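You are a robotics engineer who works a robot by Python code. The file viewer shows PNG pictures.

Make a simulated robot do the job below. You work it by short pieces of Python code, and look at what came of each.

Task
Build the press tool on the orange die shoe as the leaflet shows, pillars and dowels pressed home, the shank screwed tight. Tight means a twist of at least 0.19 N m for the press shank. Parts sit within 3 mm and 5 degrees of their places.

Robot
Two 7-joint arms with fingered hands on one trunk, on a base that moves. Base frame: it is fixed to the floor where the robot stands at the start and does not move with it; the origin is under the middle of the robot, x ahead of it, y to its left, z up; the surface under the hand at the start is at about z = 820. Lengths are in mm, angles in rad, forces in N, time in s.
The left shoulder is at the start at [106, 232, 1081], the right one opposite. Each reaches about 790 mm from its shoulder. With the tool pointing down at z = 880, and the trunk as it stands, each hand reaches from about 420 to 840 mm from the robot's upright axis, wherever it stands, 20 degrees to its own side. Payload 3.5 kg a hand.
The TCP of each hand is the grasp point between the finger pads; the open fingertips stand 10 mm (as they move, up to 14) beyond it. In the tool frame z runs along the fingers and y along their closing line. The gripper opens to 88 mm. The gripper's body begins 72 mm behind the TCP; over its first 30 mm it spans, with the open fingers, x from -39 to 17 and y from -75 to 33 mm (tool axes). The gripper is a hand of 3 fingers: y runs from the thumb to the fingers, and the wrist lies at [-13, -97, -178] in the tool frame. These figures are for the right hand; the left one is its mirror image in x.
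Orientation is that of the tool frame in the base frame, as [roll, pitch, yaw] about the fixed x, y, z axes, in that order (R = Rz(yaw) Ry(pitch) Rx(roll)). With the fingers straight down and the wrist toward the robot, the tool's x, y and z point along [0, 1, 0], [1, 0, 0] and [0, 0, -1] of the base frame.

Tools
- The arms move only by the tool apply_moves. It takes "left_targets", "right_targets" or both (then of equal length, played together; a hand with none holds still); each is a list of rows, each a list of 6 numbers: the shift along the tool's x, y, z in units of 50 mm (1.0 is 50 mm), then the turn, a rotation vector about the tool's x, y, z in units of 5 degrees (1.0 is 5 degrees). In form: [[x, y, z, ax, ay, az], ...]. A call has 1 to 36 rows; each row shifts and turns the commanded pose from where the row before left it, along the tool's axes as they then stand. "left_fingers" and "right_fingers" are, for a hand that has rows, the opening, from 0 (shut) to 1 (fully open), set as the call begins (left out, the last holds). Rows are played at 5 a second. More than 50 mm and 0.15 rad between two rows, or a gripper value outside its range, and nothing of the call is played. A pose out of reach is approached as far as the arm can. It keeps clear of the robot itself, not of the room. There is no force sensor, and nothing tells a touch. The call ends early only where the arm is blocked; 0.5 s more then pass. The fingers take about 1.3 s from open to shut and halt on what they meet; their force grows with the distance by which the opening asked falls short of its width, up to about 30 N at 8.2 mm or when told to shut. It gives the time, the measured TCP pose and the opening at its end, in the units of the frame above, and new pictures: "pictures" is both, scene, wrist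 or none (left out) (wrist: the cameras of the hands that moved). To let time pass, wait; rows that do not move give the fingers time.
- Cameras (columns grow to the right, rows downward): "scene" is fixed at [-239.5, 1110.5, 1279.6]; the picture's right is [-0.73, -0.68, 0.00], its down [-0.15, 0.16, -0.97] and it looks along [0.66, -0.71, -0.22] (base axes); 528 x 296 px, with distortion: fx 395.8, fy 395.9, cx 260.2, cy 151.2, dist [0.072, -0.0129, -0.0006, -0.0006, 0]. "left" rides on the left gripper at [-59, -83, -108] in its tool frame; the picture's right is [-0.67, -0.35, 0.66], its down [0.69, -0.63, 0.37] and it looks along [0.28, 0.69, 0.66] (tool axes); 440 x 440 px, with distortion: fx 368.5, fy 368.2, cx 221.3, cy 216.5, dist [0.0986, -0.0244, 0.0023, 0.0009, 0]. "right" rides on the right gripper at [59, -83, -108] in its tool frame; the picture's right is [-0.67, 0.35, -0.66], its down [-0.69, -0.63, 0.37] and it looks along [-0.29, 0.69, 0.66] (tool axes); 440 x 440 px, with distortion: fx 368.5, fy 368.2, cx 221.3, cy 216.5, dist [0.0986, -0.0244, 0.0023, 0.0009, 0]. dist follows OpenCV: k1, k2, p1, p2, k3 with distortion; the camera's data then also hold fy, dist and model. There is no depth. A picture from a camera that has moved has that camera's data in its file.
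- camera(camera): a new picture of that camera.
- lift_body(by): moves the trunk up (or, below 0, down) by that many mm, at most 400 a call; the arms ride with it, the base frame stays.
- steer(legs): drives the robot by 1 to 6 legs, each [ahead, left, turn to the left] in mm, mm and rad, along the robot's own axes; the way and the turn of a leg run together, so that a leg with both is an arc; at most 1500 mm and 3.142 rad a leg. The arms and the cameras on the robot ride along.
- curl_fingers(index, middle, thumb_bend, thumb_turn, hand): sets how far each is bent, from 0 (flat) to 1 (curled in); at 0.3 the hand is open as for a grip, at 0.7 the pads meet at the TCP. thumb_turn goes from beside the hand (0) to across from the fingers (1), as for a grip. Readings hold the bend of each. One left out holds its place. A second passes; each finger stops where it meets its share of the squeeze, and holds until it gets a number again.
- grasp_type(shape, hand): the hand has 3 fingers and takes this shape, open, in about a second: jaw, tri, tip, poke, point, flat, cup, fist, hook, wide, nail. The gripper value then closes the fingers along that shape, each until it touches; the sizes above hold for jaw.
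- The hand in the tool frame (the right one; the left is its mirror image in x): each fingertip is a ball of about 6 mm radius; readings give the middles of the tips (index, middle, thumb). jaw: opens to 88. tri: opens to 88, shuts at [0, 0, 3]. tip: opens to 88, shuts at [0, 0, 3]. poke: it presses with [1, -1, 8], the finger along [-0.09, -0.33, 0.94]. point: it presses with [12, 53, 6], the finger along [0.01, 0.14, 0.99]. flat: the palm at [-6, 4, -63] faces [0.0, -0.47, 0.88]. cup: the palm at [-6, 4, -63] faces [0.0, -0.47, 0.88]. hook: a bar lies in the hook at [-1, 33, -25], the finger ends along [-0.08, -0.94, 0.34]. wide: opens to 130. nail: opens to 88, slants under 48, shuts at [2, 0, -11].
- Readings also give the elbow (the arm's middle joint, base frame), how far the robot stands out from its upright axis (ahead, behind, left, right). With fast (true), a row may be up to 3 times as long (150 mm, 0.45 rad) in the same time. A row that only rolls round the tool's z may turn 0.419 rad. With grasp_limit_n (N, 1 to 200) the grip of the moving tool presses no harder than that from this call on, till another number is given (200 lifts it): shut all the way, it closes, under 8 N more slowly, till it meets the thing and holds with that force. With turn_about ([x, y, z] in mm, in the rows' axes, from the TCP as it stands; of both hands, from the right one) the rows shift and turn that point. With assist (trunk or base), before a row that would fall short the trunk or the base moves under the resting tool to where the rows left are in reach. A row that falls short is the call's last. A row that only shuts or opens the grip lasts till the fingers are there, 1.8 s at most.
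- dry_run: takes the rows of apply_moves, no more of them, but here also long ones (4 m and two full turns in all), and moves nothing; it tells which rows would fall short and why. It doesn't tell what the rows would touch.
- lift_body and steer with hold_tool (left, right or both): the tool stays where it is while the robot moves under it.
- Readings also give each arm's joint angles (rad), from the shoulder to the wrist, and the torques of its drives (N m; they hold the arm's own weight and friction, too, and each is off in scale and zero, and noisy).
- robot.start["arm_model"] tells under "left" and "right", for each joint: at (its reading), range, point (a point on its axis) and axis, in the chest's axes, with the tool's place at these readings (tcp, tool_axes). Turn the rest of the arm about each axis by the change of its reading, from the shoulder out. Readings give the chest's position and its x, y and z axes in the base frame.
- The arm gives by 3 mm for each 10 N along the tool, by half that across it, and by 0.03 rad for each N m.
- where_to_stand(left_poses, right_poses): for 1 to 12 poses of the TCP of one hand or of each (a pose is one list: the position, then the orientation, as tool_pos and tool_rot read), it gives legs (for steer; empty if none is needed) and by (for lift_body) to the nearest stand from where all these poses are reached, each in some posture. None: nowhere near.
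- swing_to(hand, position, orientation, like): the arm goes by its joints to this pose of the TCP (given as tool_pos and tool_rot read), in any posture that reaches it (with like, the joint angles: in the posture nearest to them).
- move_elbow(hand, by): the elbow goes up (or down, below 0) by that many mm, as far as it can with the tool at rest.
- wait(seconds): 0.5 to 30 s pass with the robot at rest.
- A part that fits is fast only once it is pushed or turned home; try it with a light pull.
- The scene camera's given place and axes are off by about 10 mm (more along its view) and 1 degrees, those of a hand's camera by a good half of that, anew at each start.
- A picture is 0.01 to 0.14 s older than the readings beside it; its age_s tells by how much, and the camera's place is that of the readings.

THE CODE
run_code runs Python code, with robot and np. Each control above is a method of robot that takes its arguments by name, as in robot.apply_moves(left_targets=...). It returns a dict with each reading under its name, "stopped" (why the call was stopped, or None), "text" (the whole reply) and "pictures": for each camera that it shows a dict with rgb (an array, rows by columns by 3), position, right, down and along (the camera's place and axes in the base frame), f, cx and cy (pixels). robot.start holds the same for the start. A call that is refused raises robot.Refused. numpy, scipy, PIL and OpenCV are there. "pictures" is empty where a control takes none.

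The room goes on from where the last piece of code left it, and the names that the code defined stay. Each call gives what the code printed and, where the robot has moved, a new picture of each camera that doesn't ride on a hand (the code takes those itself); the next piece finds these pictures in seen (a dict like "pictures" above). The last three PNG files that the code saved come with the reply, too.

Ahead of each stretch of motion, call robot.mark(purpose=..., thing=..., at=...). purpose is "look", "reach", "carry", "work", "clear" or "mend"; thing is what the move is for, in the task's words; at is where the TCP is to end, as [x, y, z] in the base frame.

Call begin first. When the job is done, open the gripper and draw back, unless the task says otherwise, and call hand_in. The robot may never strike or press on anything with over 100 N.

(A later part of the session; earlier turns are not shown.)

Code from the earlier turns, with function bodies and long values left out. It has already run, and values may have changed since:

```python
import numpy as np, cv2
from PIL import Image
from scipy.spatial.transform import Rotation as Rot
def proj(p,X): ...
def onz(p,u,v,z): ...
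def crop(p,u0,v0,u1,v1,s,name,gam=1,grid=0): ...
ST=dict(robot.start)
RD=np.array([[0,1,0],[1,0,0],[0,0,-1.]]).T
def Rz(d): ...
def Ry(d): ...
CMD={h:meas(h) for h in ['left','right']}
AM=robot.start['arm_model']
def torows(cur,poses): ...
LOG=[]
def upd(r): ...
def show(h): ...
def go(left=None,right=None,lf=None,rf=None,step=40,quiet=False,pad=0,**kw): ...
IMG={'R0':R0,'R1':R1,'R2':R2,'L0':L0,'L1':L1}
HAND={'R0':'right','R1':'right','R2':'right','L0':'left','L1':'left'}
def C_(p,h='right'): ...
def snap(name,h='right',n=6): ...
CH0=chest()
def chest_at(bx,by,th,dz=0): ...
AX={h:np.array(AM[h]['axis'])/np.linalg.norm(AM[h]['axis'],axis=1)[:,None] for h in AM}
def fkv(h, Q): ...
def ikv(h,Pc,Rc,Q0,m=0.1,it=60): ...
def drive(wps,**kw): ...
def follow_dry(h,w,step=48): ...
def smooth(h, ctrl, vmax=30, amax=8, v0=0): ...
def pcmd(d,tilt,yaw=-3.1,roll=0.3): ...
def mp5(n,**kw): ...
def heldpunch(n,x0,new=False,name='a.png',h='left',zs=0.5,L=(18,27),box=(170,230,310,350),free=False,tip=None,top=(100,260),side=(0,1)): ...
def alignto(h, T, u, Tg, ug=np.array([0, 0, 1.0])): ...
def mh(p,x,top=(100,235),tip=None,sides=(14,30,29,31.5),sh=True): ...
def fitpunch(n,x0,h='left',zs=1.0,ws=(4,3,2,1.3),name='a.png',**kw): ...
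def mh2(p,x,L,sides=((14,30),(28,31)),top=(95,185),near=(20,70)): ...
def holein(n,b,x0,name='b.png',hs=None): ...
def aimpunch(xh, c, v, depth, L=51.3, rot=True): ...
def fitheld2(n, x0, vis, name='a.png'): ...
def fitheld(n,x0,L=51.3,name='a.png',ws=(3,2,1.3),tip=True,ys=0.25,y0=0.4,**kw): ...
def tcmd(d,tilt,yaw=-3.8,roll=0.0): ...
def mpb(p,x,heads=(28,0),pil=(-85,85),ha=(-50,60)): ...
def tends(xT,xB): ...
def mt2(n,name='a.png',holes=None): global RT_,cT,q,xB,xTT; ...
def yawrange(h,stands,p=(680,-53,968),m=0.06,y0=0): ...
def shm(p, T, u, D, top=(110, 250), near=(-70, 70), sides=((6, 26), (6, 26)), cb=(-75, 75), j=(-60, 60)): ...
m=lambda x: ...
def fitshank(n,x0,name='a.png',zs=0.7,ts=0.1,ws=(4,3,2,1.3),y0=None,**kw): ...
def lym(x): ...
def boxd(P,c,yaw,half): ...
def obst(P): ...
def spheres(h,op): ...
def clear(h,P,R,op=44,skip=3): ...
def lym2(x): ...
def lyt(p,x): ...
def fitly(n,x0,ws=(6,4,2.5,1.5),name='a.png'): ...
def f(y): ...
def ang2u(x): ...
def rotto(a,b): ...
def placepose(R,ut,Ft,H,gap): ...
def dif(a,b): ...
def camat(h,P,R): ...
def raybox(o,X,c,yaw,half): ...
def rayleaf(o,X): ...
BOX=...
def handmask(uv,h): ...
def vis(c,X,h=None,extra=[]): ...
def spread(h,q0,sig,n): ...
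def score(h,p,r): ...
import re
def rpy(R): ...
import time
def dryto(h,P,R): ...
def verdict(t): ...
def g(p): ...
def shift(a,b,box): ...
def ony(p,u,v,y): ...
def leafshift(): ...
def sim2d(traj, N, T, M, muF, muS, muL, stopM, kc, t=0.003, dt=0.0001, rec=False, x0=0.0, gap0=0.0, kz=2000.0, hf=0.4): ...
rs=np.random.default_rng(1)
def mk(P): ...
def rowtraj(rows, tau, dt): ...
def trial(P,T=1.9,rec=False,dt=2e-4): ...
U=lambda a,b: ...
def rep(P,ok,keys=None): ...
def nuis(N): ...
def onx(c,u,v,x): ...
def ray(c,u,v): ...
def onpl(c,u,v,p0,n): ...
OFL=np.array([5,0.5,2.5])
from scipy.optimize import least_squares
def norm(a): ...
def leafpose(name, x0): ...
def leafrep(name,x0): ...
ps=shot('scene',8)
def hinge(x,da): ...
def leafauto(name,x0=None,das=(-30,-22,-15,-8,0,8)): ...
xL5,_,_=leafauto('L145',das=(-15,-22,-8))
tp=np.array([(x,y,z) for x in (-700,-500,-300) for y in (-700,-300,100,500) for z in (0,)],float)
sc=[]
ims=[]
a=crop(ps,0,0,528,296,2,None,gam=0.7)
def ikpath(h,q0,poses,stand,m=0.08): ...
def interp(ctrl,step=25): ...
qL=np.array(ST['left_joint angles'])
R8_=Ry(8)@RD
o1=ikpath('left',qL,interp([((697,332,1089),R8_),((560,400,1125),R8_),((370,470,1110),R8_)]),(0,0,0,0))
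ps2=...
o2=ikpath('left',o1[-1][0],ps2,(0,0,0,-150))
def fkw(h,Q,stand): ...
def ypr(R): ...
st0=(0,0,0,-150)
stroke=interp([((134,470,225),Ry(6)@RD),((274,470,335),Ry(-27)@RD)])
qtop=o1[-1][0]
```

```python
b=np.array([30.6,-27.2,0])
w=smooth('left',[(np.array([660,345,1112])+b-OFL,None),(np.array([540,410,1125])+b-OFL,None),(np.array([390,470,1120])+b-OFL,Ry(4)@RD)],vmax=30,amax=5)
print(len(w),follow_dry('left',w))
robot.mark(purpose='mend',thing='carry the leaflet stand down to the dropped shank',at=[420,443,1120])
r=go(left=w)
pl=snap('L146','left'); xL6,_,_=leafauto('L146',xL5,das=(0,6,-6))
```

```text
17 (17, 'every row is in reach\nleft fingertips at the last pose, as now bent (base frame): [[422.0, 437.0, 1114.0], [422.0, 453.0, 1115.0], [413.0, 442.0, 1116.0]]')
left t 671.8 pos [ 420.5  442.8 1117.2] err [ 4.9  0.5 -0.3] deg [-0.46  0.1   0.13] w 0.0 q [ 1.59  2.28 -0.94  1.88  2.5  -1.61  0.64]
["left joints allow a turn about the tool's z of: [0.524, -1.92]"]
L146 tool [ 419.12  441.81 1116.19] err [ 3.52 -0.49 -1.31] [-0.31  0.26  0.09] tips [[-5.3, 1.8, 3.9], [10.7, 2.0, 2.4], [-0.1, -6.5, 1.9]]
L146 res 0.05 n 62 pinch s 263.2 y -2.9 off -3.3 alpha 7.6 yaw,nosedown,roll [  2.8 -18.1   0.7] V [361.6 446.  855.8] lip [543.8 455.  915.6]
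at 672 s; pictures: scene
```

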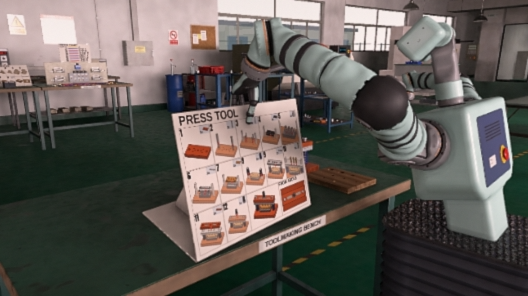

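```python
def parse(t,h):
    o={}
    for k,nm in (('q',h+'_joint angles'),('tau',h+'_joint torques'),('p',h+'_tool_pos'),('w',h+'_gripper_width')):
        m=re.search(nm+r': (.*)',t); o[k]=np.array(eval(m.group(1))) if m else None
    o['t']=float(re.search(r'^t: ([\d.]+)',t,re.M).group(1)); return o
RL=[parse(t,'left') for t in LOG if 'left_joint torques' in t]
cp,cR=chest_at(0,0,0); gdir=cR.T@np.array([0,0,-1.])
def gfeat(q):
    P,R,PP,A=fkv('left',q[None]); P,R,PP,A=P[0],R[0],PP[0],A[0]
    tip=np.array([np.cross(P-PP[j],gdir)@A[j] for j in range(7)])/1000   # torque of 1 N at the TCP
    return tip,P,R,PP,A
for o in RL[-12:]: print(o['t'],o['p'],o['q'].round(2),o['tau'],'per N',-gfeat(o['q'])[0].round(3))
```

```text
638.5 [ 518.2 -149.7  892.3] [ 1.75  0.21 -1.32  1.75  1.27 -2.03  0.96] [10.39  2.38  5.85  1.42 -0.44 -0.09 -0.09] per N [ 0.4   0.09  0.3   0.02 -0.14 -0.11 -0.02]
645.3 [ 616.1  -25.3 1022.6] [ 2.12  0.55 -1.38  1.39  2.11 -2.26  2.64] [12.52  4.48  5.03 -1.25 -0.35 -0.19 -0.06] per N [ 0.49  0.19  0.25 -0.09 -0.1  -0.07  0.01]
650.5 [ 616.   -25.5 1022.6] [ 2.13  0.55 -1.38  1.39  2.12 -2.26  2.64] [12.5   4.36  4.95 -1.   -0.39 -0.19 -0.09] per N [ 0.49  0.19  0.25 -0.09 -0.1  -0.07  0.01]
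654.6 [ 615.9  -25.5 1022.7] [ 2.12  0.55 -1.36  1.39  2.12 -2.28  2.65] [12.39  4.18  5.18 -1.48 -0.34 -0.19 -0.07] per N [ 0.49  0.19  0.25 -0.08 -0.1  -0.07  0.01]
657.6 [ 699.6  122.6 1035.3] [ 1.8   0.93 -1.19  1.73  1.29 -1.95  2.1 ] [11.9   3.61  5.85  0.07 -0.53 -0.08 -0.08] per N [ 0.56  0.16  0.35 -0.03 -0.16 -0.06  0.01]
658.4 [ 708.9  121.7 1028.9] [ 1.78  0.92 -1.19  1.68  1.25 -1.91  2.07] [11.72  2.59  5.08 -0.43 -0.43 -0.05 -0.01] per N [ 0.57  0.16  0.35 -0.03 -0.16 -0.06  0.01]
659.5 [ 689.9  139.5 1050.5] [ 1.8   1.01 -1.14  1.76  1.37 -1.92  2.02] [12.4   2.71  5.49 -0.78 -0.41 -0.15 -0.07] per N [ 0.55  0.16  0.36 -0.04 -0.15 -0.05  0.01]
661.8 [ 744.4  309.4 1104.1] [ 1.87  0.99 -0.89  0.78  1.81 -1.75  0.72] [13.88  2.57  3.52  1.75 -0.12  0.39 -0.1 ] per N [ 0.59  0.16  0.24  0.08 -0.    0.07  0.01]
663.9 [ 736.9  302.1 1053.6] [ 1.78  1.   -0.9   0.86  1.85 -1.8   0.79] [13.38  3.95  3.93  1.71 -0.02  0.3  -0.05] per N [ 0.58  0.17  0.26  0.07 -0.    0.06  0.01]
665.9 [ 736.1  302.3 1053. ] [ 1.79  0.99 -0.9   0.84  1.86 -1.81  0.78] [13.49  4.54  3.8   1.69 -0.17  0.48 -0.16] per N [ 0.58  0.17  0.25  0.07 -0.    0.05  0.01]
667.4 [ 728.4  306.4 1089.2] [ 1.86  0.99 -0.89  0.79  1.89 -1.88  0.79] [14.81  3.27  4.13  1.45 -0.05  0.36 -0.03] per N [ 0.57  0.16  0.23  0.08 -0.    0.06  0.01]
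671.8 [ 420.5  442.8 1117.2] [ 1.59  2.28 -0.94  1.88  2.5  -1.61  0.64] [ 1.41  2.1   6.02 -2.35 -0.06  0.56 -0.01] per N [ 0.27  0.13  0.32 -0.17  0.    0.07  0.01]
at 672 s; pictures: none, as the robot has not moved
```

```python
def regress(h,q):
    # torque features of link mass moments: for link i, 3 first-moment components in its frame
    Rl=np.eye(3); Rs=[];As=[]
    for i in range(7):
        a=AX[h][i]; As.append(Rl@a); Rl=Rl@Rot.from_rotvec(a*(q[i]-AM[h]['at'][i])).as_matrix(); Rs.append(Rl)
    Y=np.zeros((7,21))
    for j in range(7):
        for i in range(j,7): Y[j,3*i:3*i+3]=[-np.cross(Rs[i][:,k],gdir)@As[j] for k in range(3)]
    return Y
def fitgrav(h,RL_,sel):
    Ys=[];S=[];sg=np.zeros(7);prev=None
    for o in RL_:
        if prev is not None: d=o['q']-prev; sg=np.where(np.abs(d)>0.006,np.sign(d),sg)
        prev=o['q']; Ys.append(regress(h,o['q'])); S.append(sg.copy())
    Ys=np.array(Ys); S=np.array(S); T=np.array([o['tau'] for o in RL_]); sd=np.array([.5,.4,.3,.3,.06,.06,.04])
    def pred(p): return (Ys@p[:21])*(1+p[21:28])+p[28:35]+S*p[35:42]
    s=least_squares(lambda p:np.r_[((pred(p)-T)/sd)[sel].ravel(),p[:21]*0.01,p[21:28]/0.03],np.zeros(42),loss='cauchy'); return T-pred(s.x),sd,s.x
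sel=np.array([o['t']<665 for o in RL]); Res,sd,pg=fitgrav('left',RL,sel); print(len(RL),np.median(np.abs(Res[sel]),0).round(2),pg[35:].round(2))
def wload(i):
    a=-gfeat(RL[i]['q'])[0]; return round(float((a/sd**2)@Res[i]/((a/sd**2)@a)),1)
print([(RL[i]['t'],wload(i)) for i in range(len(RL)-22,len(RL))])
```

```text
359 [0.24 0.36 0.13 0.18 0.03 0.02 0.02] [ 0.03 -0.05  0.03 -0.01 -0.    0.    0.  ]
[(616.8, 0.2), (620.4, -0.0), (621.4, 0.2), (621.9, -0.3), (623.4, 0.5), (626.5, 0.2), (630.6, -0.4), (631.7, -0.4), (633.4, 1.0), (634.6, 2.7), (638.5, 0.1), (645.3, 0.1), (650.5, 0.2), (654.6, 0.0), (657.6, -0.0), (658.4, -0.9), (659.5, -0.3), (661.8, 0.5), (663.9, 0.3), (665.9, 1.2), (667.4, 2.1), (671.8, 3.2)]
at 672 s; pictures: none, as the robot has not moved
```

```python
PIN=(0.1332,0.2272)
def mkrows(P):
    psi=P['fs']-np.radians(14.5); h0=0.2347*np.cos(psi); xs=0.2347*np.sin(psi); hp0=P['fs']-P['al']; v=P['vx']*0.2
    dx=[0,P['a1']*v,v,v*P['a3'],v*P['a3']*0.55,v*P['a3']*0.2,0*v]; dz=[0,P['z1'],P['z2'],P['z3'],0.03+0*v,0.015+0*v,0*v]; dr=[0,P['r1'],P['r2'],P['r3'],0.1+0*v,0*v,0*v]
    rows=[];x,z,f=xs,h0,hp0
    for a,b,c in zip(dx,dz,dr): x=x+a; z=z+b; f=f-c; rows.append([x,z,f])
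    return np.array(rows)
def rowtraj2(rows,tau,dt,Reff,dz):
    st={'a':rows[0].copy(),'b':rows[0].copy(),'a2':rows[0][0]**2,'b2':rows[0][0]**2}
    def traj(tt):
        i=min(int(tt/0.2),len(rows)-1); j=min(i+1,len(rows)-1); u=rows[i]+(rows[j]-rows[i])*(tt/0.2-int(tt/0.2)); k=dt/tau
        st['a']=st['a']+(u-st['a'])*k; st['b']=st['b']+(st['a']-st['b'])*k; st['a2']=st['a2']+(u[0]**2-st['a2'])*k; st['b2']=st['b2']+(st['a2']-st['b2'])*k
        return st['b'][0],st['b'][1]-(st['b2']-st['b'][0]**2)/2/Reff+dz*min(tt/0.2,1),st['b'][2]
    return traj
def trial2(P,T=2.0,rec=False,dt=2e-4):
    return sim2p(rowtraj2(mkrows(P),P['tau'],dt,P['Reff'],P['dz']),len(P['fs']),T,P['M'],P['muF'],P['muS'],P['muL'],P['stopM'],P['kc'],P['fs'],P['ks'],P['dmp'],x0=P['x0']+P['dx'],dt=dt,hf=P['hf'],rec=rec,gap0=P['gap'],pinp=PIN,t=P['t'])
def nuis(N): 
    U=lambda a,b: rs.uniform(a,b,N)
    return dict(tau=U(0.04,0.11),M=U(0.18,0.32),muF=U(0.4,1.0),muS=U(0.4,1.0),muL=U(0.3,1.0),kc=np.exp(U(np.log(4e3),np.log(2e4))),ks=U(0.25,0.6),dmp=U(0.002,0.02),hf=U(0.05,0.16),Reff=U(0.5,1.0),dz=U(-0.002,0.002),dx=U(-0.01,0.01),gap=U(0.45,0.56),stopM=U(0.7,1.1),t=U(0.0027,0.0035))
keys=['fs','al','vx','a1','a3','z1','z2','z3','r1','r2','r3','x0']
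lo=np.array([0.2,0.1,0.1,0.3,0.3,-0.01,0,0,-0.1,0,0,0.04]); hi=np.array([0.75,0.48,0.72,1,1,0.02,0.06,0.08,0.25,0.42,0.42,0.35])
mu=np.array([0.5,0.42,0.55,0.6,0.8,0.003,0.025,0.035,0.05,0.25,0.25,0.16]); sg=np.array([0.1,0.06,0.12,0.2,0.2,0.005,0.013,0.015,0.08,0.12,0.12,0.05]); Cv=np.diag(sg**2)
t0=time.time()
for it in range(4):
    n=2500; D=np.clip(rs.multivariate_normal(mu,Cv,n),lo,hi); P=nuis(n); P.update({k:D[:,i] for i,k in enumerate(keys)}); ok,fm,_,fin=trial2(P)
    mu=mu+1.6*(D[ok].mean(0)-D.mean(0)); mu=np.clip(mu,lo,hi); Cv=np.cov(D[ok].T)*0.85; print(it,ok.mean().round(2),dict(zip(keys,mu.round(3).tolist())),round(time.time()-t0))
```

```text
0 0.51 {'fs': 0.549, 'al': 0.427, 'vx': 0.602, 'a1': 0.642, 'a3': 0.813, 'z1': 0.001, 'z2': 0.021, 'z3': 0.035, 'r1': 0.06, 'r2': 0.261, 'r3': 0.257, 'x0': 0.139} 31
1 0.94 {'fs': 0.548, 'al': 0.427, 'vx': 0.605, 'a1': 0.645, 'a3': 0.815, 'z1': 0.001, 'z2': 0.022, 'z3': 0.035, 'r1': 0.063, 'r2': 0.263, 'r3': 0.258, 'x0': 0.141} 62
2 0.97 {'fs': 0.547, 'al': 0.427, 'vx': 0.606, 'a1': 0.645, 'a3': 0.816, 'z1': 0.001, 'z2': 0.022, 'z3': 0.035, 'r1': 0.064, 'r2': 0.265, 'r3': 0.26, 'x0': 0.142} 92
3 0.99 {'fs': 0.547, 'al': 0.427, 'vx': 0.607, 'a1': 0.646, 'a3': 0.816, 'z1': 0.001, 'z2': 0.022, 'z3': 0.035, 'r1': 0.064, 'r2': 0.265, 'r3': 0.26, 'x0': 0.142} 122
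at 672 s; pictures: none, as the robot has not moved
```

```python
def mkrows(P):
    psi=P['fs']-np.radians(14.5); h0=0.2347*np.cos(psi); xs=0.2347*np.sin(psi); hp0=P['fs']-P['al']; z_=0*h0
    rows=[];x,z,f=xs,h0,hp0
    for a,b,c in zip([z_,P['x1'],P['x2'],P['x3'],P['x4'],z_],[z_,P['z1'],P['z2'],P['z3'],P['z4'],z_+0.01],[z_,P['r1'],P['r2'],P['r3'],P['r4'],z_]): x=x+a; z=z+b; f=f-c; rows.append([x,z,f])
    return np.array(rows)
def wrist(rows): x,z,f=rows[:,0],rows[:,1],rows[:,2]; return x-0.097*np.cos(f)+0.181*np.sin(f), z+0.097*np.sin(f)+0.181*np.cos(f)
keys=['fs','al','x1','x2','x3','x4','z1','z2','z3','z4','r1','r2','r3','r4','x0']
lo=np.array([0.2,0.1,0.02,0.02,0,0,-0.01,0,0,0,-0.1,0,0,0,0.04]); hi=np.array([0.75,0.48,0.145,0.145,0.12,0.06,0.02,0.06,0.06,0.04,0.3,0.4,0.4,0.2,0.35])
mu=np.array([0.56,0.43,0.085,0.115,0.05,0.015,0.001,0.022,0.035,0.02,0.07,0.29,0.26,0.06,0.145]); sg=np.array([0.05,0.04,0.02,0.02,0.02,0.01,0.003,0.007,0.01,0.008,0.06,0.08,0.08,0.05,0.025]); Cv=np.diag(sg**2)
t0=time.time()
for it in range(4):
    n=2500; D=np.clip(rs.multivariate_normal(mu,Cv,n),lo,hi); P=nuis(n); P.update({k:D[:,i] for i,k in enumerate(keys)}); ok,fm,_,fin=trial2(P,T=2.2)
    ws,wz=wrist(mkrows(P)); ws=(ws-P['x0']).max(0); good=ok&(ws<0.025)
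    mu=np.clip(mu+1.3*(D[good].mean(0)-D.mean(0)),lo,hi); Cv=np.cov(D[good].T)*0.9; print(it,ok.mean().round(2),good.mean().round(2),np.median(ws).round(3),dict(zip(keys,mu.round(3).tolist())),round(time.time()-t0))
muS_=mu.copy()
```

```text
0 0.92 0.53 0.019 {'fs': 0.545, 'al': 0.434, 'x1': 0.077, 'x2': 0.108, 'x3': 0.044, 'x4': 0.014, 'z1': 0.001, 'z2': 0.022, 'z3': 0.035, 'z4': 0.02, 'r1': 0.077, 'r2': 0.302, 'r3': 0.271, 'r4': 0.062, 'x0': 0.156} 34
1 0.98 0.94 -0.024 {'fs': 0.545, 'al': 0.434, 'x1': 0.077, 'x2': 0.108, 'x3': 0.043, 'x4': 0.014, 'z1': 0.001, 'z2': 0.022, 'z3': 0.035, 'z4': 0.02, 'r1': 0.078, 'r2': 0.304, 'r3': 0.271, 'r4': 0.062, 'x0': 0.157} 67
2 0.99 0.98 -0.026 {'fs': 0.545, 'al': 0.435, 'x1': 0.077, 'x2': 0.108, 'x3': 0.043, 'x4': 0.014, 'z1': 0.001, 'z2': 0.022, 'z3': 0.035, 'z4': 0.02, 'r1': 0.078, 'r2': 0.305, 'r3': 0.271, 'r4': 0.062, 'x0': 0.157} 101
3 1.0 0.99 -0.029 {'fs': 0.545, 'al': 0.435, 'x1': 0.076, 'x2': 0.108, 'x3': 0.043, 'x4': 0.013, 'z1': 0.001, 'z2': 0.022, 'z3': 0.035, 'z4': 0.02, 'r1': 0.079, 'r2': 0.305, 'r3': 0.272, 'r4': 0.062, 'x0': 0.157} 134
at 672 s; pictures: none, as the robot has not moved
```

```python
robot.mark(purpose='mend',thing='carry the leaflet stand down to the dropped shank',at=[90,190,970])
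r=drive([(-300,-280,0)]); print(r['stopped'],r['text'][-420:])
pl=snap('L147','left'); xL7,_,_=leafauto('L147',xL6,das=(0,6,-6))
```

```text
legs [[-330.47, -252.97, 0.0]] now [-299.7 -289.1] 0.1 t 674.9
None les: [1.817, 1.646, -1.801, 0.84, -1.557, 2.032, -1.796]
right_joint torques: [9.97, 1.7, 3.82, -2.0, 0.24, 0.13, -0.02]
right_elbow: [-76.7, -794.7, 1148.7]
trunk travel left (down, up): [-149.0, 305.0]
robot x, y, heading: [-299.7, -289.1, 0.002]
stands out: [557.0, 248.0, 570.0, 708.0]
chest position: [-253.8, -294.8, 1066.0]
chest axes: [[0.9694, 0.0026, -0.2453], [-0.0026, 1.0, 0.0005], [0.2453, 0.0001, 0.9694]]
L147 tool [  84.25  178.06 1117.52] err [ 0.36 -3.49  0.02] [-0.23  0.15 -0.08] tips [[-5.3, 1.8, 3.9], [9.3, 4.2, 4.2], [0.9, -6.2, 1.3]]
L147 res 0.04 n 64 pinch s 263.1 y -2.9 off -2.6 alpha 10.9 yaw,nosedown,roll [ -3.9 -15.   -1.6] V [ 13.6 180.9 860.5] lip [198.6 168.3 910.3]
at 675 s; pictures: scene
```

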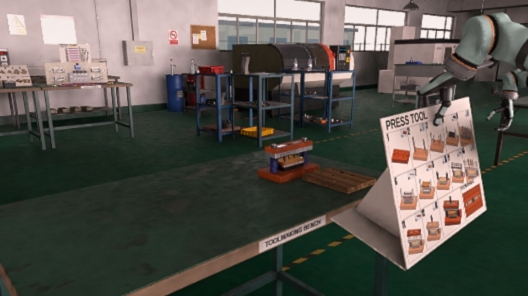

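```python
z0=ST['chest position'][2]; r=upd(robot.lift_body(by=-149)); LOG.append(r['text']); dz=ST['chest position'][2]-z0; print(r['stopped'],dz,ST['trunk travel left (down, up)'],ST['left_tool_pos'],ST['right_tool_pos'],ST['chest position'],ST['chest axes'],ST['t'])
for h in CMD: CMD[h]=(CMD[h][0]+[0,0,-149],CMD[h][1])
FIN=(12,-342,-20,-149)
LEG=((374,-261,400),-6,(20,20,400)); STR=((690,-294,170),-6,(320,15,15)); BS=((12,-342,340),-20,(215,165,340)); CHS=((12,-342,90),-20,(240,240,90))
tg=np.array([(408,-12,14),(380,40,14),(440,-60,14),(300,30,5),(260,-50,5),(480,-30,14),(500,-120,14),(350,-120,14)],float)
def robot2w(p,st): return Rz(st[2])@np.array(p,float)+[st[0],st[1],0]
tb=np.array([robot2w(p,FIN) for p in [(250,0,60),(250,-100,60),(200,-250,60),(260,-260,60)]])
h='right'; q0=np.array(ST['right_joint angles']); rg=np.array(AM[h]['range']); cp,cR=chest_at(*FIN)
def sc_obs(q,p,r_):
    c=camat(h,p,r_); d=np.linalg.norm(c['position']-tg[0])
    W_=p+spheres(h,44)[:,:3]@r_.T; cl=min((boxd(W_,*b)-spheres(h,44)[:,3]).min() for b in (LEG,STR,BS,CHS,BOX[-1]))
    if cl<60: return -9
    return (vis(c,tg,h,[LEG,STR,BS,CHS])*[4,1,1,1,1,1,1,1]).sum()/11+0.3*vis(c,tb,h,[LEG]).mean()-d/2500-0.05*np.linalg.norm(q-q0)
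Q,P,R=spread(h,np.array([0.9,1.1,-1.2,1.2,-1.5,1.3,-1.8]),0.7,30000); k=(P[:,2]>250)&(P[:,2]<750)&(P[:,0]>200); res=[]
for q,p,r_ in zip(Q[k],P[k],R[k]):
    c=camat(h,p,r_); v=tg[0]-c['position']
    if v@c['along']/np.linalg.norm(v)>0.8: res.append((sc_obs(q,p,r_),q,p,r_))
res.sort(key=lambda a:-a[0]); print(len(res)); outs=[]
for a in res[:3]:
    sb,qb,B=a[0]-1,a[1],a
    for it in range(8):
        Q,P,R=spread(h,qb,0.25*0.75**it,150)
        for q,p,r_ in zip(Q,P,R):
            if (np.minimum(q-rg[:,0],rg[:,1]-q)<0.25).any() or q[3]<0.7: continue
            s=sc_obs(q,p,r_)
            if s>sb: sb,qb,B=s,q,(s,q,p,r_)
    c=camat(h,B[2],B[3]); outs.append(B); print(round(sb,2),qb.round(2),B[2].round(),c['position'].round(),c['along'].round(2),vis(c,tg,h,[LEG,STR,BS,CHS]).astype(int),vis(c,tb,h,[LEG]).astype(int),proj(c,tg[0]).round())
```

```text
None -183.0 [0.0, 454.0] [83.0, 181.5, 970.0] [202.6, -881.4, 816.7] [-172.8, -293.6, 883.0] [[0.8572, 0.0024, -0.5149], [-0.0027, 1.0, 0.0001], [0.5149, 0.0012, 0.8572]] 677.2
2432
0.89 [ 1.21  0.05 -0.94  0.98 -2.39  1.85 -1.64] [ 456. -343.  547.] [ 556. -389.  659.] [-0.56  0.2  -0.8 ] [1 1 1 1 1 1 1 1] [1 1 1 1] [[ 33. 166.]]
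0.89 [ 1.45  0.06 -1.39  0.86 -1.77  1.49 -1.42] [ 467. -330.  534.] [ 567. -378.  646.] [-0.56  0.2  -0.8 ] [1 1 1 1 1 1 1 1] [1 1 1 1] [[ 38. 187.]]
0.82 [ 1.61  0.24 -1.08  0.78 -2.05  1.67 -2.5 ] [ 568. -441.  668.] [ 604. -448.  821.] [-0.08  0.04 -1.  ] [1 1 1 1 1 1 1 1] [1 1 1 1] [[ 33. 260.]]
at 677 s; pictures: scene
```

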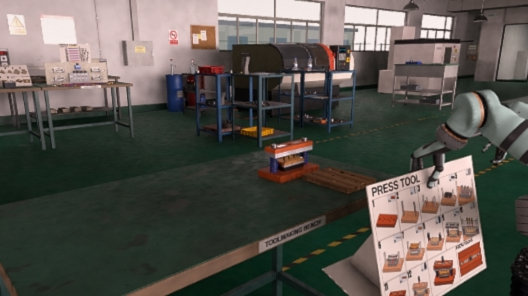

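```python
bx_,by_,bth=ST['robot x, y, heading']; Rb=Rz(np.degrees(bth))
CHL=(Rb.T@(np.array(ST['chest position'])-[bx_,by_,0]),Rb.T@np.array(ST['chest axes']).T); print(CHL)
def chest_at(bx,by,th,dz=0):
    Rr=Rz(th)
    if dz<-100: return Rr@CHL[0]+[bx,by,0],Rr@CHL[1]
    cp,cR=CH0; return Rr@(cp-[5,0,0])+[bx,by,dz], Rr@cR
print(ST['left_joint angles'],ST['right_joint angles'],ST['left_tool_rot'],ST['right_tool_rot'],ST['stands out'])
P,R,PP=fkw('left',np.array(ST['left_joint angles']),(bx_,by_,np.degrees(bth),-149)); print(P.round(),PP[0].round())
from scipy.optimize import minimize
rgL=np.array(AM['left']['range']); st0=(0,0,0,-149)
for q4 in (0.06,0.2,0.35,0.55):
    b=[(a+0.03,c-0.03) for a,c in rgL]; b[3]=(q4,2)
    s=minimize(lambda q:fkw('left',q,st0)[0][0,2]/100,np.array([0.5,0.1,-0.5,0.6,0.5,0.2,0]),bounds=b); P,R,PP=fkw('left',s.x,st0); print(q4,s.x.round(2),P.round(),ypr(R[0]).round(),PP[0,[1,3,5]].round())
bw=lambda p:robot2w(p,(bx_,by_,np.degrees(bth)))
for z in (130,110,100,90,80,70):
    print(z,[verdict(dryto('right',bw((x,y,z)),Rz(yw)@Ry(28)@RD)) for x,y,yw in ((220,-290,0),(260,-260,0),(200,-320,-45),(260,-260,45))])
```

```text
(array([126.78,  -5.11, 883.  ]), array([[ 0.86,  0.  ,  0.51],
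       [-0.  ,  1.  , -0.  ],
       [-0.51,  0.  ,  0.86]]))
[1.876, 2.574, -0.808, 1.88, 2.773, -1.826, 0.625] [1.363, 2.065, -0.96, 1.154, -1.63, 2.143, -1.778] [-3.071, 0.007, 1.575] [-2.294, 0.223, -0.895] [555.0, 252.0, 555.0, 709.0]
[[ 79. 179. 973.]] [[-143. -120.  865.]
 [-114.  -60.  876.]
 [-160.   11.  908.]
 [-246.  182. 1000.]
 [-175.  202. 1060.]
 [  -6.  193. 1157.]
 [  24.  193. 1111.]]
0.06 [ 0.56  0.14 -1.6   0.2   0.14  0.07 -0.52] [[168. 235.  69.]] [-119.   29.    4.] [[168. 235. 862.]
 [168. 235. 559.]
 [168. 235. 272.]]
0.2 [ 0.56  0.14 -1.6   0.2   0.12  0.07 -0.51] [[168. 235.  69.]] [-119.   29.    4.] [[168. 235. 862.]
 [168. 236. 559.]
 [168. 235. 272.]]
0.35 [ 0.56  0.21 -1.59  0.35  0.03 -0.02 -0.43] [[168. 235.  71.]] [-121.   29.    4.] [[168. 235. 862.]
 [172. 257. 560.]
 [168. 235. 274.]]
0.55 [ 0.56  0.31 -1.58  0.55 -0.01 -0.14 -0.29] [[168. 235.  78.]] [-119.   29.    4.] [[168. 235. 862.]
 [177. 286. 564.]
 [168. 235. 281.]]
130 ['another posture of the arm reaches the last pose', 'another posture of the arm reaches the last pose', 'another posture of the arm reaches the last pose', 'another posture of the arm reaches the last pose']
110 ['another posture of the arm reaches the last pose', 'another posture of the arm reaches the last pose', 'another posture of the arm reaches the last pose', 'another posture of the arm reaches the last pose']
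100 ['another posture of the arm reaches the last pose', 'no', 'another posture of the arm reaches the last pose', 'another posture of the arm reaches the last pose']
90 ['another posture of the arm reaches the last pose', 'no', 'another posture of the arm reaches the last pose', 'another posture of the arm reaches the last pose']
80 ['another posture of the arm reaches the last pose', 'no', 'another posture of the arm reaches the last pose', 'OK']
70 ['another posture of the arm reaches the last pose', 'no', 'no', 'no']
at 677 s; pictures: scene
```

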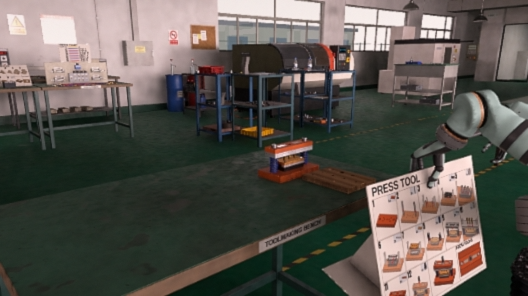

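```python
Pn={k:np.array([v]) for k,v in zip(keys,muS_)}; rowsN=mkrows(Pn)[:,:,0]; rowsN[:,0]-=Pn['x0'][0]; print((rowsN*[1000,1000,57.3]).round(1))
def strokeposes(sb,lb,yaw=0):
    return [(np.array([sb,lb,0])+Rz(yaw)@(np.array([x*1000,0,z*1000])-Ry(np.degrees(f))@np.array([0,0,-3.])),Rz(yaw)@Ry(np.degrees(f))@RD) for x,z,f in rowsN]
for sb,lb in ((430,470),(380,470),(330,470),(480,470)):
  for qi in ([0.3,0.9,-1.0,1.0,1.5,0.5,0.0],[0.0,0.5,-0.3,1.0,0.8,0.4,0.2],[0.9,1.1,-1.7,1.0,2.0,0.8,0.0]):
    sp=strokeposes(sb,lb); fine=[sp[0]]*3
    for a,b in zip(sp,sp[1:5]):
        rv=Rot.from_matrix(b[1]@a[1].T).as_rotvec(); fine+=[(a[0]+(b[0]-a[0])*k/4,Rot.from_rotvec(rv*k/4).as_matrix()@a[1]) for k in range(1,5)]
    o=ikpath('left',qi,fine,st0); Q=np.array([a[0] for a in o[2:]]); print(sb,lb,Q[0].round(2),Q[-1].round(2),'max rad/s',(np.abs(np.diff(Q,axis=0)).max(0)/0.05).round(1),'elbow',o[2][2][3].round(),o[-1][2][3].round(),round(max(a[1] for a in o[2:]),1))
```

```text
[[-89.3 224.8   6.3]
 [-12.8 225.7   1.8]
 [ 95.  247.4 -15.7]
 [137.5 282.7 -31.3]
 [151.  302.6 -34.8]
 [151.  312.6 -34.8]]
430 470 [ 0.35  1.07 -0.97  1.17  1.78  0.25 -0.54] [ 0.74  0.85 -1.06  0.65  1.05  0.87 -0.05] max rad/s [1.2 0.9 0.9 2.2 2.7 1.8 2.5] elbow [172. 482. 687.] [265. 420. 643.] 0.0
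430 470 [ 0.17  0.89 -0.49  1.16  0.9  -0.05  0.13] [ 0.66  0.79 -0.73  0.64  0.73  0.77  0.05] max rad/s [1.5 0.7 1.1 2.2 1.  2.2 0.7] elbow [122. 460. 664.] [249. 414. 631.] 0.0
430 470 [ 0.83  1.12 -1.88  1.18  1.87  0.67 -0.29] [ 0.94  0.88 -1.74  0.65  1.54  1.11 -0.13] max rad/s [0.4 1.1 0.4 2.2 1.1 1.4 1.1] elbow [265. 474. 702.] [302. 416. 658.] 0.0
380 470 [ 0.25  1.08 -0.97  1.22  1.64  0.34 -0.48] [ 0.58  0.92 -0.97  0.86  1.07  0.91 -0.2 ] max rad/s [1.  0.6 0.5 1.5 2.2 1.6 1.6] elbow [147. 487. 694.] [224. 446. 652.] 0.0
380 470 [ 0.04  0.87 -0.44  1.21  0.8   0.02  0.14] [ 0.45  0.79 -0.49  0.85  0.62  0.71  0.01] max rad/s [1.2 0.4 0.5 1.5 0.7 1.9 0.6] elbow [ 88. 458. 672.] [192. 428. 630.] 0.0
380 470 [ 0.75  1.13 -1.9   1.23  1.82  0.79 -0.34] [ 0.87  0.98 -1.72  0.87  1.53  1.24 -0.29] max rad/s [0.5 0.8 0.4 1.6 0.8 1.4 0.6] elbow [245. 480. 701.] [282. 443. 672.] 0.0
330 470 [ 0.16  1.08 -0.99  1.24  1.52  0.46 -0.42] [ 0.44  0.96 -0.93  0.99  1.07  0.98 -0.28] max rad/s [0.9 0.5 0.2 1.2 1.5 1.5 0.9] elbow [125. 488. 700.] [190. 460. 661.] 0.0
330 470 [-0.06  0.85 -0.42  1.22  0.74  0.12  0.12] [ 0.28  0.77 -0.38  0.98  0.55  0.73 -0.02] max rad/s [1.1 0.3 0.3 1.2 0.6 1.6 0.5] elbow [ 60. 455. 681.] [146. 433. 634.] 0.0
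330 470 [ 0.66  1.12 -1.91  1.24  1.76  0.91 -0.37] [ 0.79  1.04 -1.72  0.99  1.49  1.36 -0.4 ] max rad/s [0.5 0.6 0.4 1.2 0.7 1.4 0.4] elbow [224. 482. 696.] [261. 458. 680.] 0.0
480 470 [ 0.49  1.05 -1.03  1.09  1.88  0.17 -0.54] [ 0.97  0.84 -1.58  0.55  1.44  0.93 -0.04] max rad/s [1.8 1.2 2.8 2.8 4.1 2.  5.3] elbow [205. 474. 681.] [315. 403. 655.] 17.3
480 470 [ 0.32  0.91 -0.58  1.08  1.05 -0.08  0.08] [ 0.97  0.84 -1.58  0.55  1.44  0.93 -0.04] max rad/s [1.8 1.1 3.9 2.7 4.7 2.2 2.5] elbow [162. 458. 658.] [315. 403. 655.] 17.3
480 470 [ 0.91  1.09 -1.87  1.1   1.88  0.54 -0.2 ] [ 0.97  0.84 -1.58  0.55  1.44  0.93 -0.04] max rad/s [0.6 1.4 3.5 2.8 2.  1.4 1.7] elbow [284. 464. 700.] [315. 403. 655.] 17.3
at 677 s; pictures: none, as the robot has not moved
```

```python
LEAFPTS=np.array([(x,y,z) for x,z in ((0,0),(192,0),(152,264),(96,0),(76,132)) for y in (-212,-106,0,106,212)],float)
def leafpts(P,R,x): return P+(x[:3]+LEAFPTS@Rot.from_rotvec(x[3:]).as_matrix().T)@R.T
stn=(bx_,by_,np.degrees(bth),-149); qtop=np.array(ST['left_joint angles'])
Pe=np.array([250,490,345.]); Re=Ry(3)@RD
for qi in ([0.45,1.25,-1.35,1.55,1.85,0.5,-0.5],[0.2,1.25,-1.0,1.55,1.7,0.4,-0.5]):
    qe=ikpath('left',qi,[(Pe,Re)]*3,st0)[-1][0]; Q=qtop+(qe-qtop)*np.linspace(0,1,9)[:,None]; P,R,PP=fkw('left',Q,stn); print(qe.round(2))
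    for p,r_,pp in zip(P,R,PP):
        W_=leafpts(p,r_,xL7); print('  ',p.round(),ypr(r_).round(),'bench',boxd(W_,*BOX[-1]).min().round(),'axis',np.hypot(W_[:,0]-bx_,W_[:,1]-by_).min().round(),'zmin',W_[:,2].min().round(),'elbow',pp[3].round())
```

```text
[ 0.26  1.53 -1.33  1.71  1.69  0.79 -0.54]
   [ 79. 179. 973.] [ 0.  4. -0.] bench 168.0 axis 392.0 zmin 709.0 elbow [-246.  182. 1000.]
   [155. 176. 920.] [-2.  5. -4.] bench 112.0 axis 433.0 zmin 645.0 elbow [-199.  193. 1017.]
   [213. 180. 842.] [-3.  5. -6.] bench 128.0 axis 476.0 zmin 561.0 elbow [-152.  204. 1018.]
   [245. 188. 747.] [-3.  5. -6.] bench 117.0 axis 507.0 zmin 464.0 elbow [-111.  214. 1002.]
   [245. 199. 643.] [-3.  5. -6.] bench 143.0 axis 514.0 zmin 361.0 elbow [-82. 224. 972.]
   [212. 209. 541.] [-3.  4. -5.] bench 239.0 axis 495.0 zmin 262.0 elbow [-67. 234. 933.]
   [147. 214. 452.] [-3.  4. -3.] bench 353.0 axis 452.0 zmin 178.0 elbow [-68. 241. 890.]
   [ 57. 212. 384.] [-2.  3. -2.] bench 465.0 axis 393.0 zmin 115.0 elbow [-88. 246. 848.]
   [-52. 202. 345.] [0. 3. 0.] bench 567.0 axis 329.0 zmin 82.0 elbow [-123.  245.  813.]
[-0.02  1.47 -0.95  1.7   1.69  0.64 -0.57]
   [ 79. 179. 973.] [ 0.  4. -0.] bench 168.0 axis 392.0 zmin 709.0 elbow [-246.  182. 1000.]
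   [156. 172. 923.] [-3.  6. -2.] bench 120.0 axis 432.0 zmin 656.0 elbow [-195.  192. 1021.]
   [216. 171. 847.] [-6.  7. -3.] bench 138.0 axis 469.0 zmin 575.0 elbow [-144.  202. 1022.]
   [250. 175. 751.] [-8.  7. -4.] bench 92.0 axis 493.0 zmin 476.0 elbow [-102.  213. 1002.]
   [251. 181. 645.] [-9.  6. -5.] bench 147.0 axis 495.0 zmin 368.0 elbow [-73. 224. 968.]
   [218. 189. 542.] [-8.  6. -5.] bench 244.0 axis 474.0 zmin 263.0 elbow [-64. 235. 924.]
   [153. 196. 451.] [-7.  5. -5.] bench 354.0 axis 433.0 zmin 173.0 elbow [-77. 244. 878.]
   [ 60. 201. 383.] [-4.  4. -3.] bench 465.0 axis 380.0 zmin 110.0 elbow [-110.  248.  839.]
   [-52. 202. 345.] [0. 3. 0.] bench 567.0 axis 329.0 zmin 82.0 elbow [-159.  245.  813.]
at 677 s; pictures: none, as the robot has not moved
```

```python
qe=ikpath('left',[0.45,1.25,-1.35,1.55,1.85,0.5,-0.5],[(Pe,Re)]*3,st0)[-1][0]
def swing(h,P,R,like):
    r=upd(robot.swing_to(hand=h,position=[float(a) for a in P],orientation=rpy(R),like=[float(a) for a in like])); LOG.append(r['text']); CMD[h]=(np.array(P,float),R); print('stopped',r['stopped']); show(h); return r
Pw_=bw(Pe); robot.mark(purpose='mend',thing='carry the leaflet stand down to the dropped shank',at=Pw_.round().tolist())
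r=swing('left',Pw_,Rb@Re,qe); print(r['text'][-300:])
pl=snap('L148','left'); crop(pl,0,0,440,440,2,'l.png',gam=0.8,grid=40); xL8,_,_=leafauto('L148',xL7,das=(0,6,-6,12,-12))
```

```text
Traceback (most recent call last):
  File "code482", line 5, in <module>
    r=swing('left',Pw_,Rb@Re,qe); print(r['text'][-300:])
  File "code482", line 3, in swing
    r=upd(robot.swing_to(hand=h,position=[float(a) for a in P],orientation=rpy(R),like=[float(a) for a in like])); LOG.append(r['text']); CMD[h]=(np.array(P,float),R); print('stopped',r['stopped']); show(h); return r
          ~~~~~~~~~~~~~~^^^^^^^^^^^^^^^^^^^^^^^^^^^^^^^^^^^^^^^^^^^^^^^^^^^^^^^^^^^^^^^^^^^^^^^^^^^^^^^^^^^^^^^^
Refused: it found no way there; nothing moved
at 677 s; pictures: scene
```

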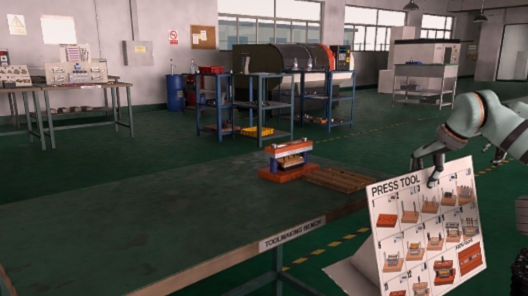

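```python
Pm=bw((490,480,770)); w=smooth('left',[(bw((450,472,890)),None),(Pm,Rb@Re)],vmax=32,amax=6); print(len(w),follow_dry('left',w))
o=ikpath('left',qtop,[(a,b) for a,b,c in w],stn,m=0.0); qm=o[-1][0]; print(qm.round(2))
Q=qm+(qe-qm)*np.linspace(0,1,7)[:,None]; P,R,PP=fkw('left',Q,stn)
for p,r_,pp in zip(P,R,PP):
    W_=leafpts(p,r_,xL7); print('  ',p.round(),ypr(r_).round(),'bench',boxd(W_,*BOX[-1]).min().round(),'axis',np.hypot(W_[:,0]-bx_,W_[:,1]-by_).min().round(),'zmin',W_[:,2].min().round(),'elbow',pp[3].round())
print([leafpts(a,b,xL7)[:,0].max().round() for a,b,c in w])
```

```text
12 (12, 'every row is in reach\nleft fingertips at the last pose, as now bent (base frame): [[192.0, 185.0, 767.0], [195.0, 199.0, 767.0], [184.0, 192.0, 770.0]]')
[ 1.95  2.36 -1.47  2.07  2.05 -1.04  0.47]
   [188. 193. 770.] [0. 3. 0.] bench 169.0 axis 491.0 zmin 507.0 elbow [-185.  218.  971.]
   [215. 187. 705.] [-5.  4. -0.] bench 144.0 axis 494.0 zmin 441.0 elbow [-139.  222.  983.]
   [219. 182. 624.] [-9.  4. -2.] bench 176.0 axis 484.0 zmin 356.0 elbow [-98. 227. 971.]
   [195. 181. 537.] [-10.   4.  -3.] bench 261.0 axis 458.0 zmin 263.0 elbow [-70. 233. 939.]
   [141. 184. 455.] [-9.  3. -4.] bench 363.0 axis 418.0 zmin 177.0 elbow [-64. 240. 895.]
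   [ 58. 191. 387.] [-6.  3. -3.] bench 466.0 axis 370.0 zmin 112.0 elbow [-82. 245. 850.]
   [-52. 202. 345.] [0. 3. 0.] bench 567.0 axis 329.0 zmin 82.0 elbow [-123.  245.  813.]
[np.float64(219.0), np.float64(227.0), np.float64(240.0), np.float64(255.0), np.float64(271.0), np.float64(285.0), np.float64(297.0), np.float64(308.0), np.float64(315.0), np.float64(319.0), np.float64(322.0), np.float64(322.0)]
at 677 s; pictures: scene
```

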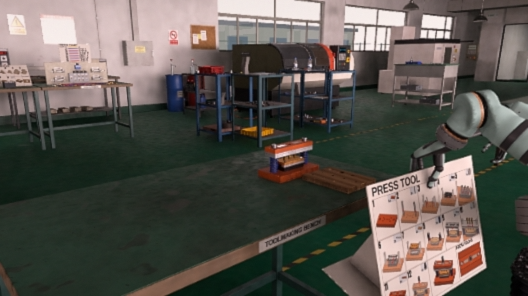

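```python
robot.mark(purpose='mend',thing='carry the leaflet stand down to the dropped shank',at=Pw_.round().tolist())
r=go(left=w)
qm=np.array(ST['left_joint angles']); Q=qm+(qe-qm)*np.linspace(0,1,7)[:,None]; P,R,PP=fkw('left',Q,stn); tl=np.abs([ypr(a) for a in R]).max(0); print(tl)
if tl.max()<20 and np.linalg.norm(np.array(ST['left_tool_pos'])-Pm)<15:
    r=swing('left',Pw_,Rb@Re,qe); print(r['text'][-300:])
pl=snap('L148','left'); crop(pl,0,0,440,440,2,'l.png',gam=0.8,grid=40); xL8,_,_=leafauto('L148',xL7,das=(0,6,-6,12,-12))
```

```text
left t 680.0 pos [189.9 189.5 770.4] err [ 1.42 -3.46  0.4 ] deg [-0.57  0.01 -0.22] w 0.0 q [ 2.03  2.37 -1.52  2.09  2.04 -1.08  0.49]
["left joints allow a turn about the tool's z of: [1.047, -1.571]"]
[10.72  4.12  4.28]
Traceback (most recent call last):
  File "code484", line 5, in <module>
    r=swing('left',Pw_,Rb@Re,qe); print(r['text'][-300:])
  File "code482", line 3, in swing
    r=upd(robot.swing_to(hand=h,position=[float(a) for a in P],orientation=rpy(R),like=[float(a) for a in like])); LOG.append(r['text']); CMD[h]=(np.array(P,float),R); print('stopped',r['stopped']); show(h); return r
          ~~~~~~~~~~~~~~^^^^^^^^^^^^^^^^^^^^^^^^^^^^^^^^^^^^^^^^^^^^^^^^^^^^^^^^^^^^^^^^^^^^^^^^^^^^^^^^^^^^^^^^
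Refused: it found no way there; nothing moved
at 680 s; pictures: scene
```

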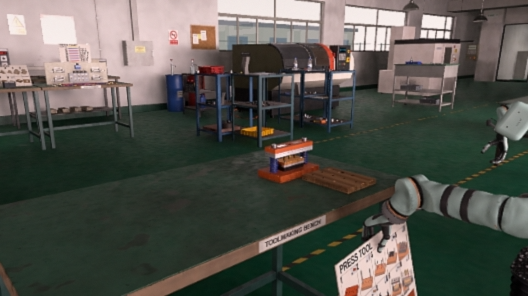

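```python
qm=np.array(ST['left_joint angles']); u=np.linspace(0,1,9)[1:]; Q=qm+(qe-qm)*u[:,None]; P,R,PP=fkw('left',Q,stn)
P0,R0,_=fkw('left',qm,stn); ctrl=[(p+(CMD['left'][0]-P0[0])*(1-a),r_) for p,r_,a in zip(P,R,u)]
w=smooth('left',ctrl,vmax=32,amax=6); print(len(w),follow_dry('left',w))
o=ikpath('left',qm,[(a,b) for a,b,c in w],stn,m=0.0); print(np.array([a[0] for a in o])[::2].round(2))
sp=[(bw(p),Rb@r_,150) for p,r_ in strokeposes(370,480)]
rows=torows(CMD['left'],[(a,b) for a,b,c in w]+[(a,b) for a,b,c in sp]); print(len(rows),robot.dry_run(left_targets=rows)['text'])
```

```text
23 (23, 'every row is in reach\nleft fingertips at the last pose, as now bent (base frame): [[-47.0, 192.0, 342.0], [-47.0, 206.0, 343.0], [-56.0, 196.0, 344.0]]')
[[ 2.03  2.35 -1.54  2.06  2.02 -1.06  0.48]
 [ 2.02  2.29 -1.62  2.04  1.98 -0.97  0.42]
 [ 2.    2.19 -1.76  1.99  1.91 -0.79  0.32]
 [ 1.95  2.1  -1.91  1.95  1.84 -0.55  0.2 ]
 [ 1.88  1.99 -2.06  1.9   1.81 -0.29  0.06]
 [ 1.63  1.9  -2.02  1.86  2.02 -0.03 -0.29]
 [ 1.37  1.81 -1.94  1.83  1.71  0.21 -0.1 ]
 [ 1.25  1.72 -2.01  1.79  1.7   0.45 -0.21]
 [ 1.12  1.64 -2.07  1.76  1.71  0.68 -0.33]
 [ 0.98  1.56 -2.1   1.74  1.7   0.89 -0.42]
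 [ 0.89  1.51 -2.11  1.72  1.7   1.02 -0.48]
 [ 0.85  1.49 -2.11  1.71  1.69  1.08 -0.5 ]]
29 every row is in reach
left fingertips at the last pose, as now bent (base frame): [[224.0, 182.0, 314.0], [223.0, 196.0, 315.0], [215.0, 186.0, 311.0]]
at 680 s; pictures: scene
```

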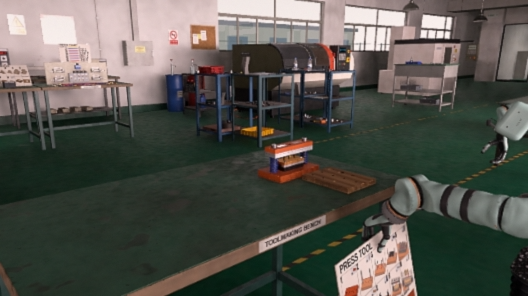

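```python
wL=w
FIN=(-95,-314,-20,-149); BS=((-95,-314,380),-20,(215,165,380)); CHS=((-95,-314,90),-20,(245,245,90))
tb=np.array([robot2w(p,FIN) for p in [(250,0,60),(250,100,60),(200,250,60),(260,260,60)]])
tg=np.array([(408,-12,14),(380,40,14),(440,-60,14),(260,65,5),(215,-60,5),(480,-30,14),(500,-120,14),(350,-120,14)],float)
h='right'; q0=np.array(ST['right_joint angles']); cp,cR=chest_at(*FIN)
def sc_obs(q,p,r_):
    c=camat(h,p,r_); d=np.linalg.norm(c['position']-tg[0])
    W_=p+spheres(h,44)[:,:3]@r_.T; cl=min((boxd(W_,*b)-spheres(h,44)[:,3]).min() for b in (LEG,STR,BS,CHS,BOX[-1]))
    if cl<70: return -9
    uv=proj(c,tg[:1])[0]
    return (vis(c,tg,h,[LEG,STR,BS,CHS])*[4,1,1,1,1,1,1,1]).sum()/11+0.2*vis(c,tb,h,[LEG]).mean()-d/2000-0.06*np.linalg.norm(q-q0)-max(0,np.abs(uv-220).max()-150)/300
Q,P,R=spread(h,np.array([1.1,1.0,-1.0,1.4,-1.5,1.3,-1.8]),0.7,40000); k=(P[:,2]>200)&(P[:,2]<700)&(P[:,0]>100); res=[]
for q,p,r_ in zip(Q[k],P[k],R[k]):
    c=camat(h,p,r_); v=tg[0]-c['position']
    if v@c['along']/np.linalg.norm(v)>0.8: res.append((sc_obs(q,p,r_),q,p,r_))
res.sort(key=lambda a:-a[0]); print(len(res)); outs=[]
for a in res[:4]:
    sb,qb,B=a[0]-1,a[1],a
    for it in range(8):
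        Q,P,R=spread(h,qb,0.25*0.75**it,150)
        for q,p,r_ in zip(Q,P,R):
            if (np.minimum(q-rg[:,0],rg[:,1]-q)<0.25).any() or q[3]<0.7: continue
            s=sc_obs(q,p,r_)
            if s>sb: sb,qb,B=s,q,(s,q,p,r_)
    c=camat(h,B[2],B[3]); Pr=Rz(20)@(B[2]-[-95,-314,0]); Rr=Rz(20)@B[3]; outs.append((Pr,Rr))
    w=smooth('right',[(bw(Pr),Rb@Rr)],vmax=36,amax=8)
    print(round(sb,2),qb.round(2),'rel',Pr.round(),'cam',c['position'].round(),c['along'].round(2),vis(c,tg,h,[LEG,STR,BS,CHS]).astype(int),vis(c,tb,h,[LEG]).astype(int),proj(c,tg[0]).round(),len(w),follow_dry('right',w)[1][:150])
```

```text
3860
0.61 [ 1.62  0.66 -0.84  1.28 -1.82  1.75 -0.99] rel [626.  27. 673.] cam [ 566. -623.  753.] [-0.41  0.66 -0.63] [1 1 1 1 1 1 1 1] [1 1 1 1] [[127. 160.]] 22 every row is in reach
right fingertips at the last pose, as now bent (base frame): [[320.0, -267.0, 649.0], [308.0, -266.0, 655.0], [343.0, -252.0, 69
0.64 [ 1.39  0.39 -1.76  1.39 -2.1   0.52 -2.19] rel [349.  77. 335.] cam [ 254. -392.  489.] [ 0.17  0.27 -0.95] [1 1 1 1 1 1 0 1] [1 1 1 1] [[132.  88.]] 27 every row is in reach
right fingertips at the last pose, as now bent (base frame): [[69.0, -191.0, 323.0], [72.0, -202.0, 315.0], [33.0, -227.0, 349.0
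0.6 [ 1.13  0.62 -1.08  1.63 -2.51  1.05 -1.2 ] rel [509.  37. 433.] cam [ 411. -512.  578.] [ 0.01  0.27 -0.96] [1 1 1 1 1 1 1 0] [1 1 1 1] [[ 77. 330.]] 24 every row is in reach
right fingertips at the last pose, as now bent (base frame): [[229.0, -256.0, 411.0], [217.0, -261.0, 407.0], [200.0, -240.0, 45
0.62 [ 1.41  0.47 -1.37  1.79 -2.42  1.33 -2.29] rel [358.  80. 472.] cam [ 272. -366.  629.] [ 0.1   0.12 -0.99] [1 1 1 1 1 1 0 1] [1 1 1 1] [[135.  79.]] 28 every row is in reach
right fingertips at the last pose, as now bent (base frame): [[76.0, -190.0, 457.0], [80.0, -202.0, 451.0], [42.0, -223.0, 489.0
at 680 s; pictures: scene
```

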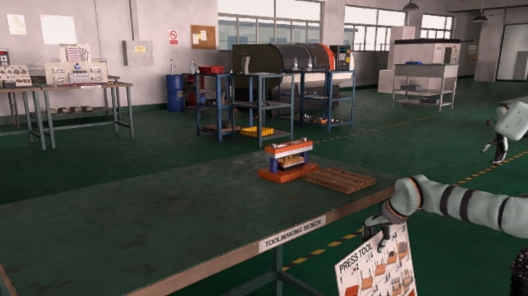

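```python
Pr,Rr=outs[1]; wR=smooth('right',[(bw((520,-250,600)),Rot.from_rotvec(0.55*Rot.from_matrix(Rb@Rr@CMD['right'][1].T).as_rotvec()).as_matrix()@CMD['right'][1]),(bw(Pr),Rb@Rr)],vmax=38,amax=8); print(len(wR),follow_dry('right',wR))
print(min(np.hypot(*( (a+spheres('right',44)[:,:3]@b.T)[:,:2]-[bx_,by_]).T).min() for a,b,c in wR))
robot.mark(purpose='mend',thing='carry the leaflet stand down to the dropped shank',at=Pw_.round().tolist())
r=go(left=wL,right=wR)
pl=snap('L148','left'); crop(pl,0,0,440,440,2,'l.png',gam=0.8,grid=40); xL8,_,_=leafauto('L148',xL7,das=(0,6,-6,12,-12))
pr=snap('R240','right'); crop(pr,0,0,440,440,2,'r.png',gam=0.7,grid=40)
```

```text
28 (28, 'every row is in reach\nright fingertips at the last pose, as now bent (base frame): [[69.0, -191.0, 323.0], [72.0, -203.0, 315.0], [33.0, -228.0, 349.0]]')
334.5729177137607
left t 686.7 pos [-51.2 196.9 345.2] err [ 0.38 -5.15  0.21] deg [-0.29  0.18  0.01] w 0.3 q [ 0.84  1.5  -2.1   1.74  1.7   1.09 -0.52]
right t 686.7 pos [  55.7 -211.1  334.5] err [ 6.24 -0.5  -0.26] deg [-0.4  -0.15 -0.09] w 43.7 q [ 1.31  0.42 -1.64  1.42 -2.19  0.63 -2.27]
["left joints allow a turn about the tool's z of: [4.363, -1.222]", "right joints allow a turn about the tool's z of: [1.745, -0.175]"]
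L148 tool [-51.9  195.98 344.76] err [-0.31 -6.08 -0.23] [-0.34  0.28  0.03] tips [[-4.7, 3.7, 3.4], [5.9, 2.9, 1.7], [-2.4, -6.1, 1.3]]
L148 res 0.04 n 61 pinch s 263.9 y -1.6 off -2.6 alpha 9.7 yaw,nosedown,roll [  7.  -17.    1.3] V [-114.   196.6   84.8] lip [ 68.2 218.8 141. ]
R240 tool [  54.29 -210.83  335.94] err [ 4.83 -0.23  1.18] [-0.26 -0.06 -0.02] tips [[4.8, 28.3, 3.0], [-9.1, 28.5, 3.3], [-0.6, -29.4, 1.7]]
at 687 s; pictures: scene, l.png, r.png
```

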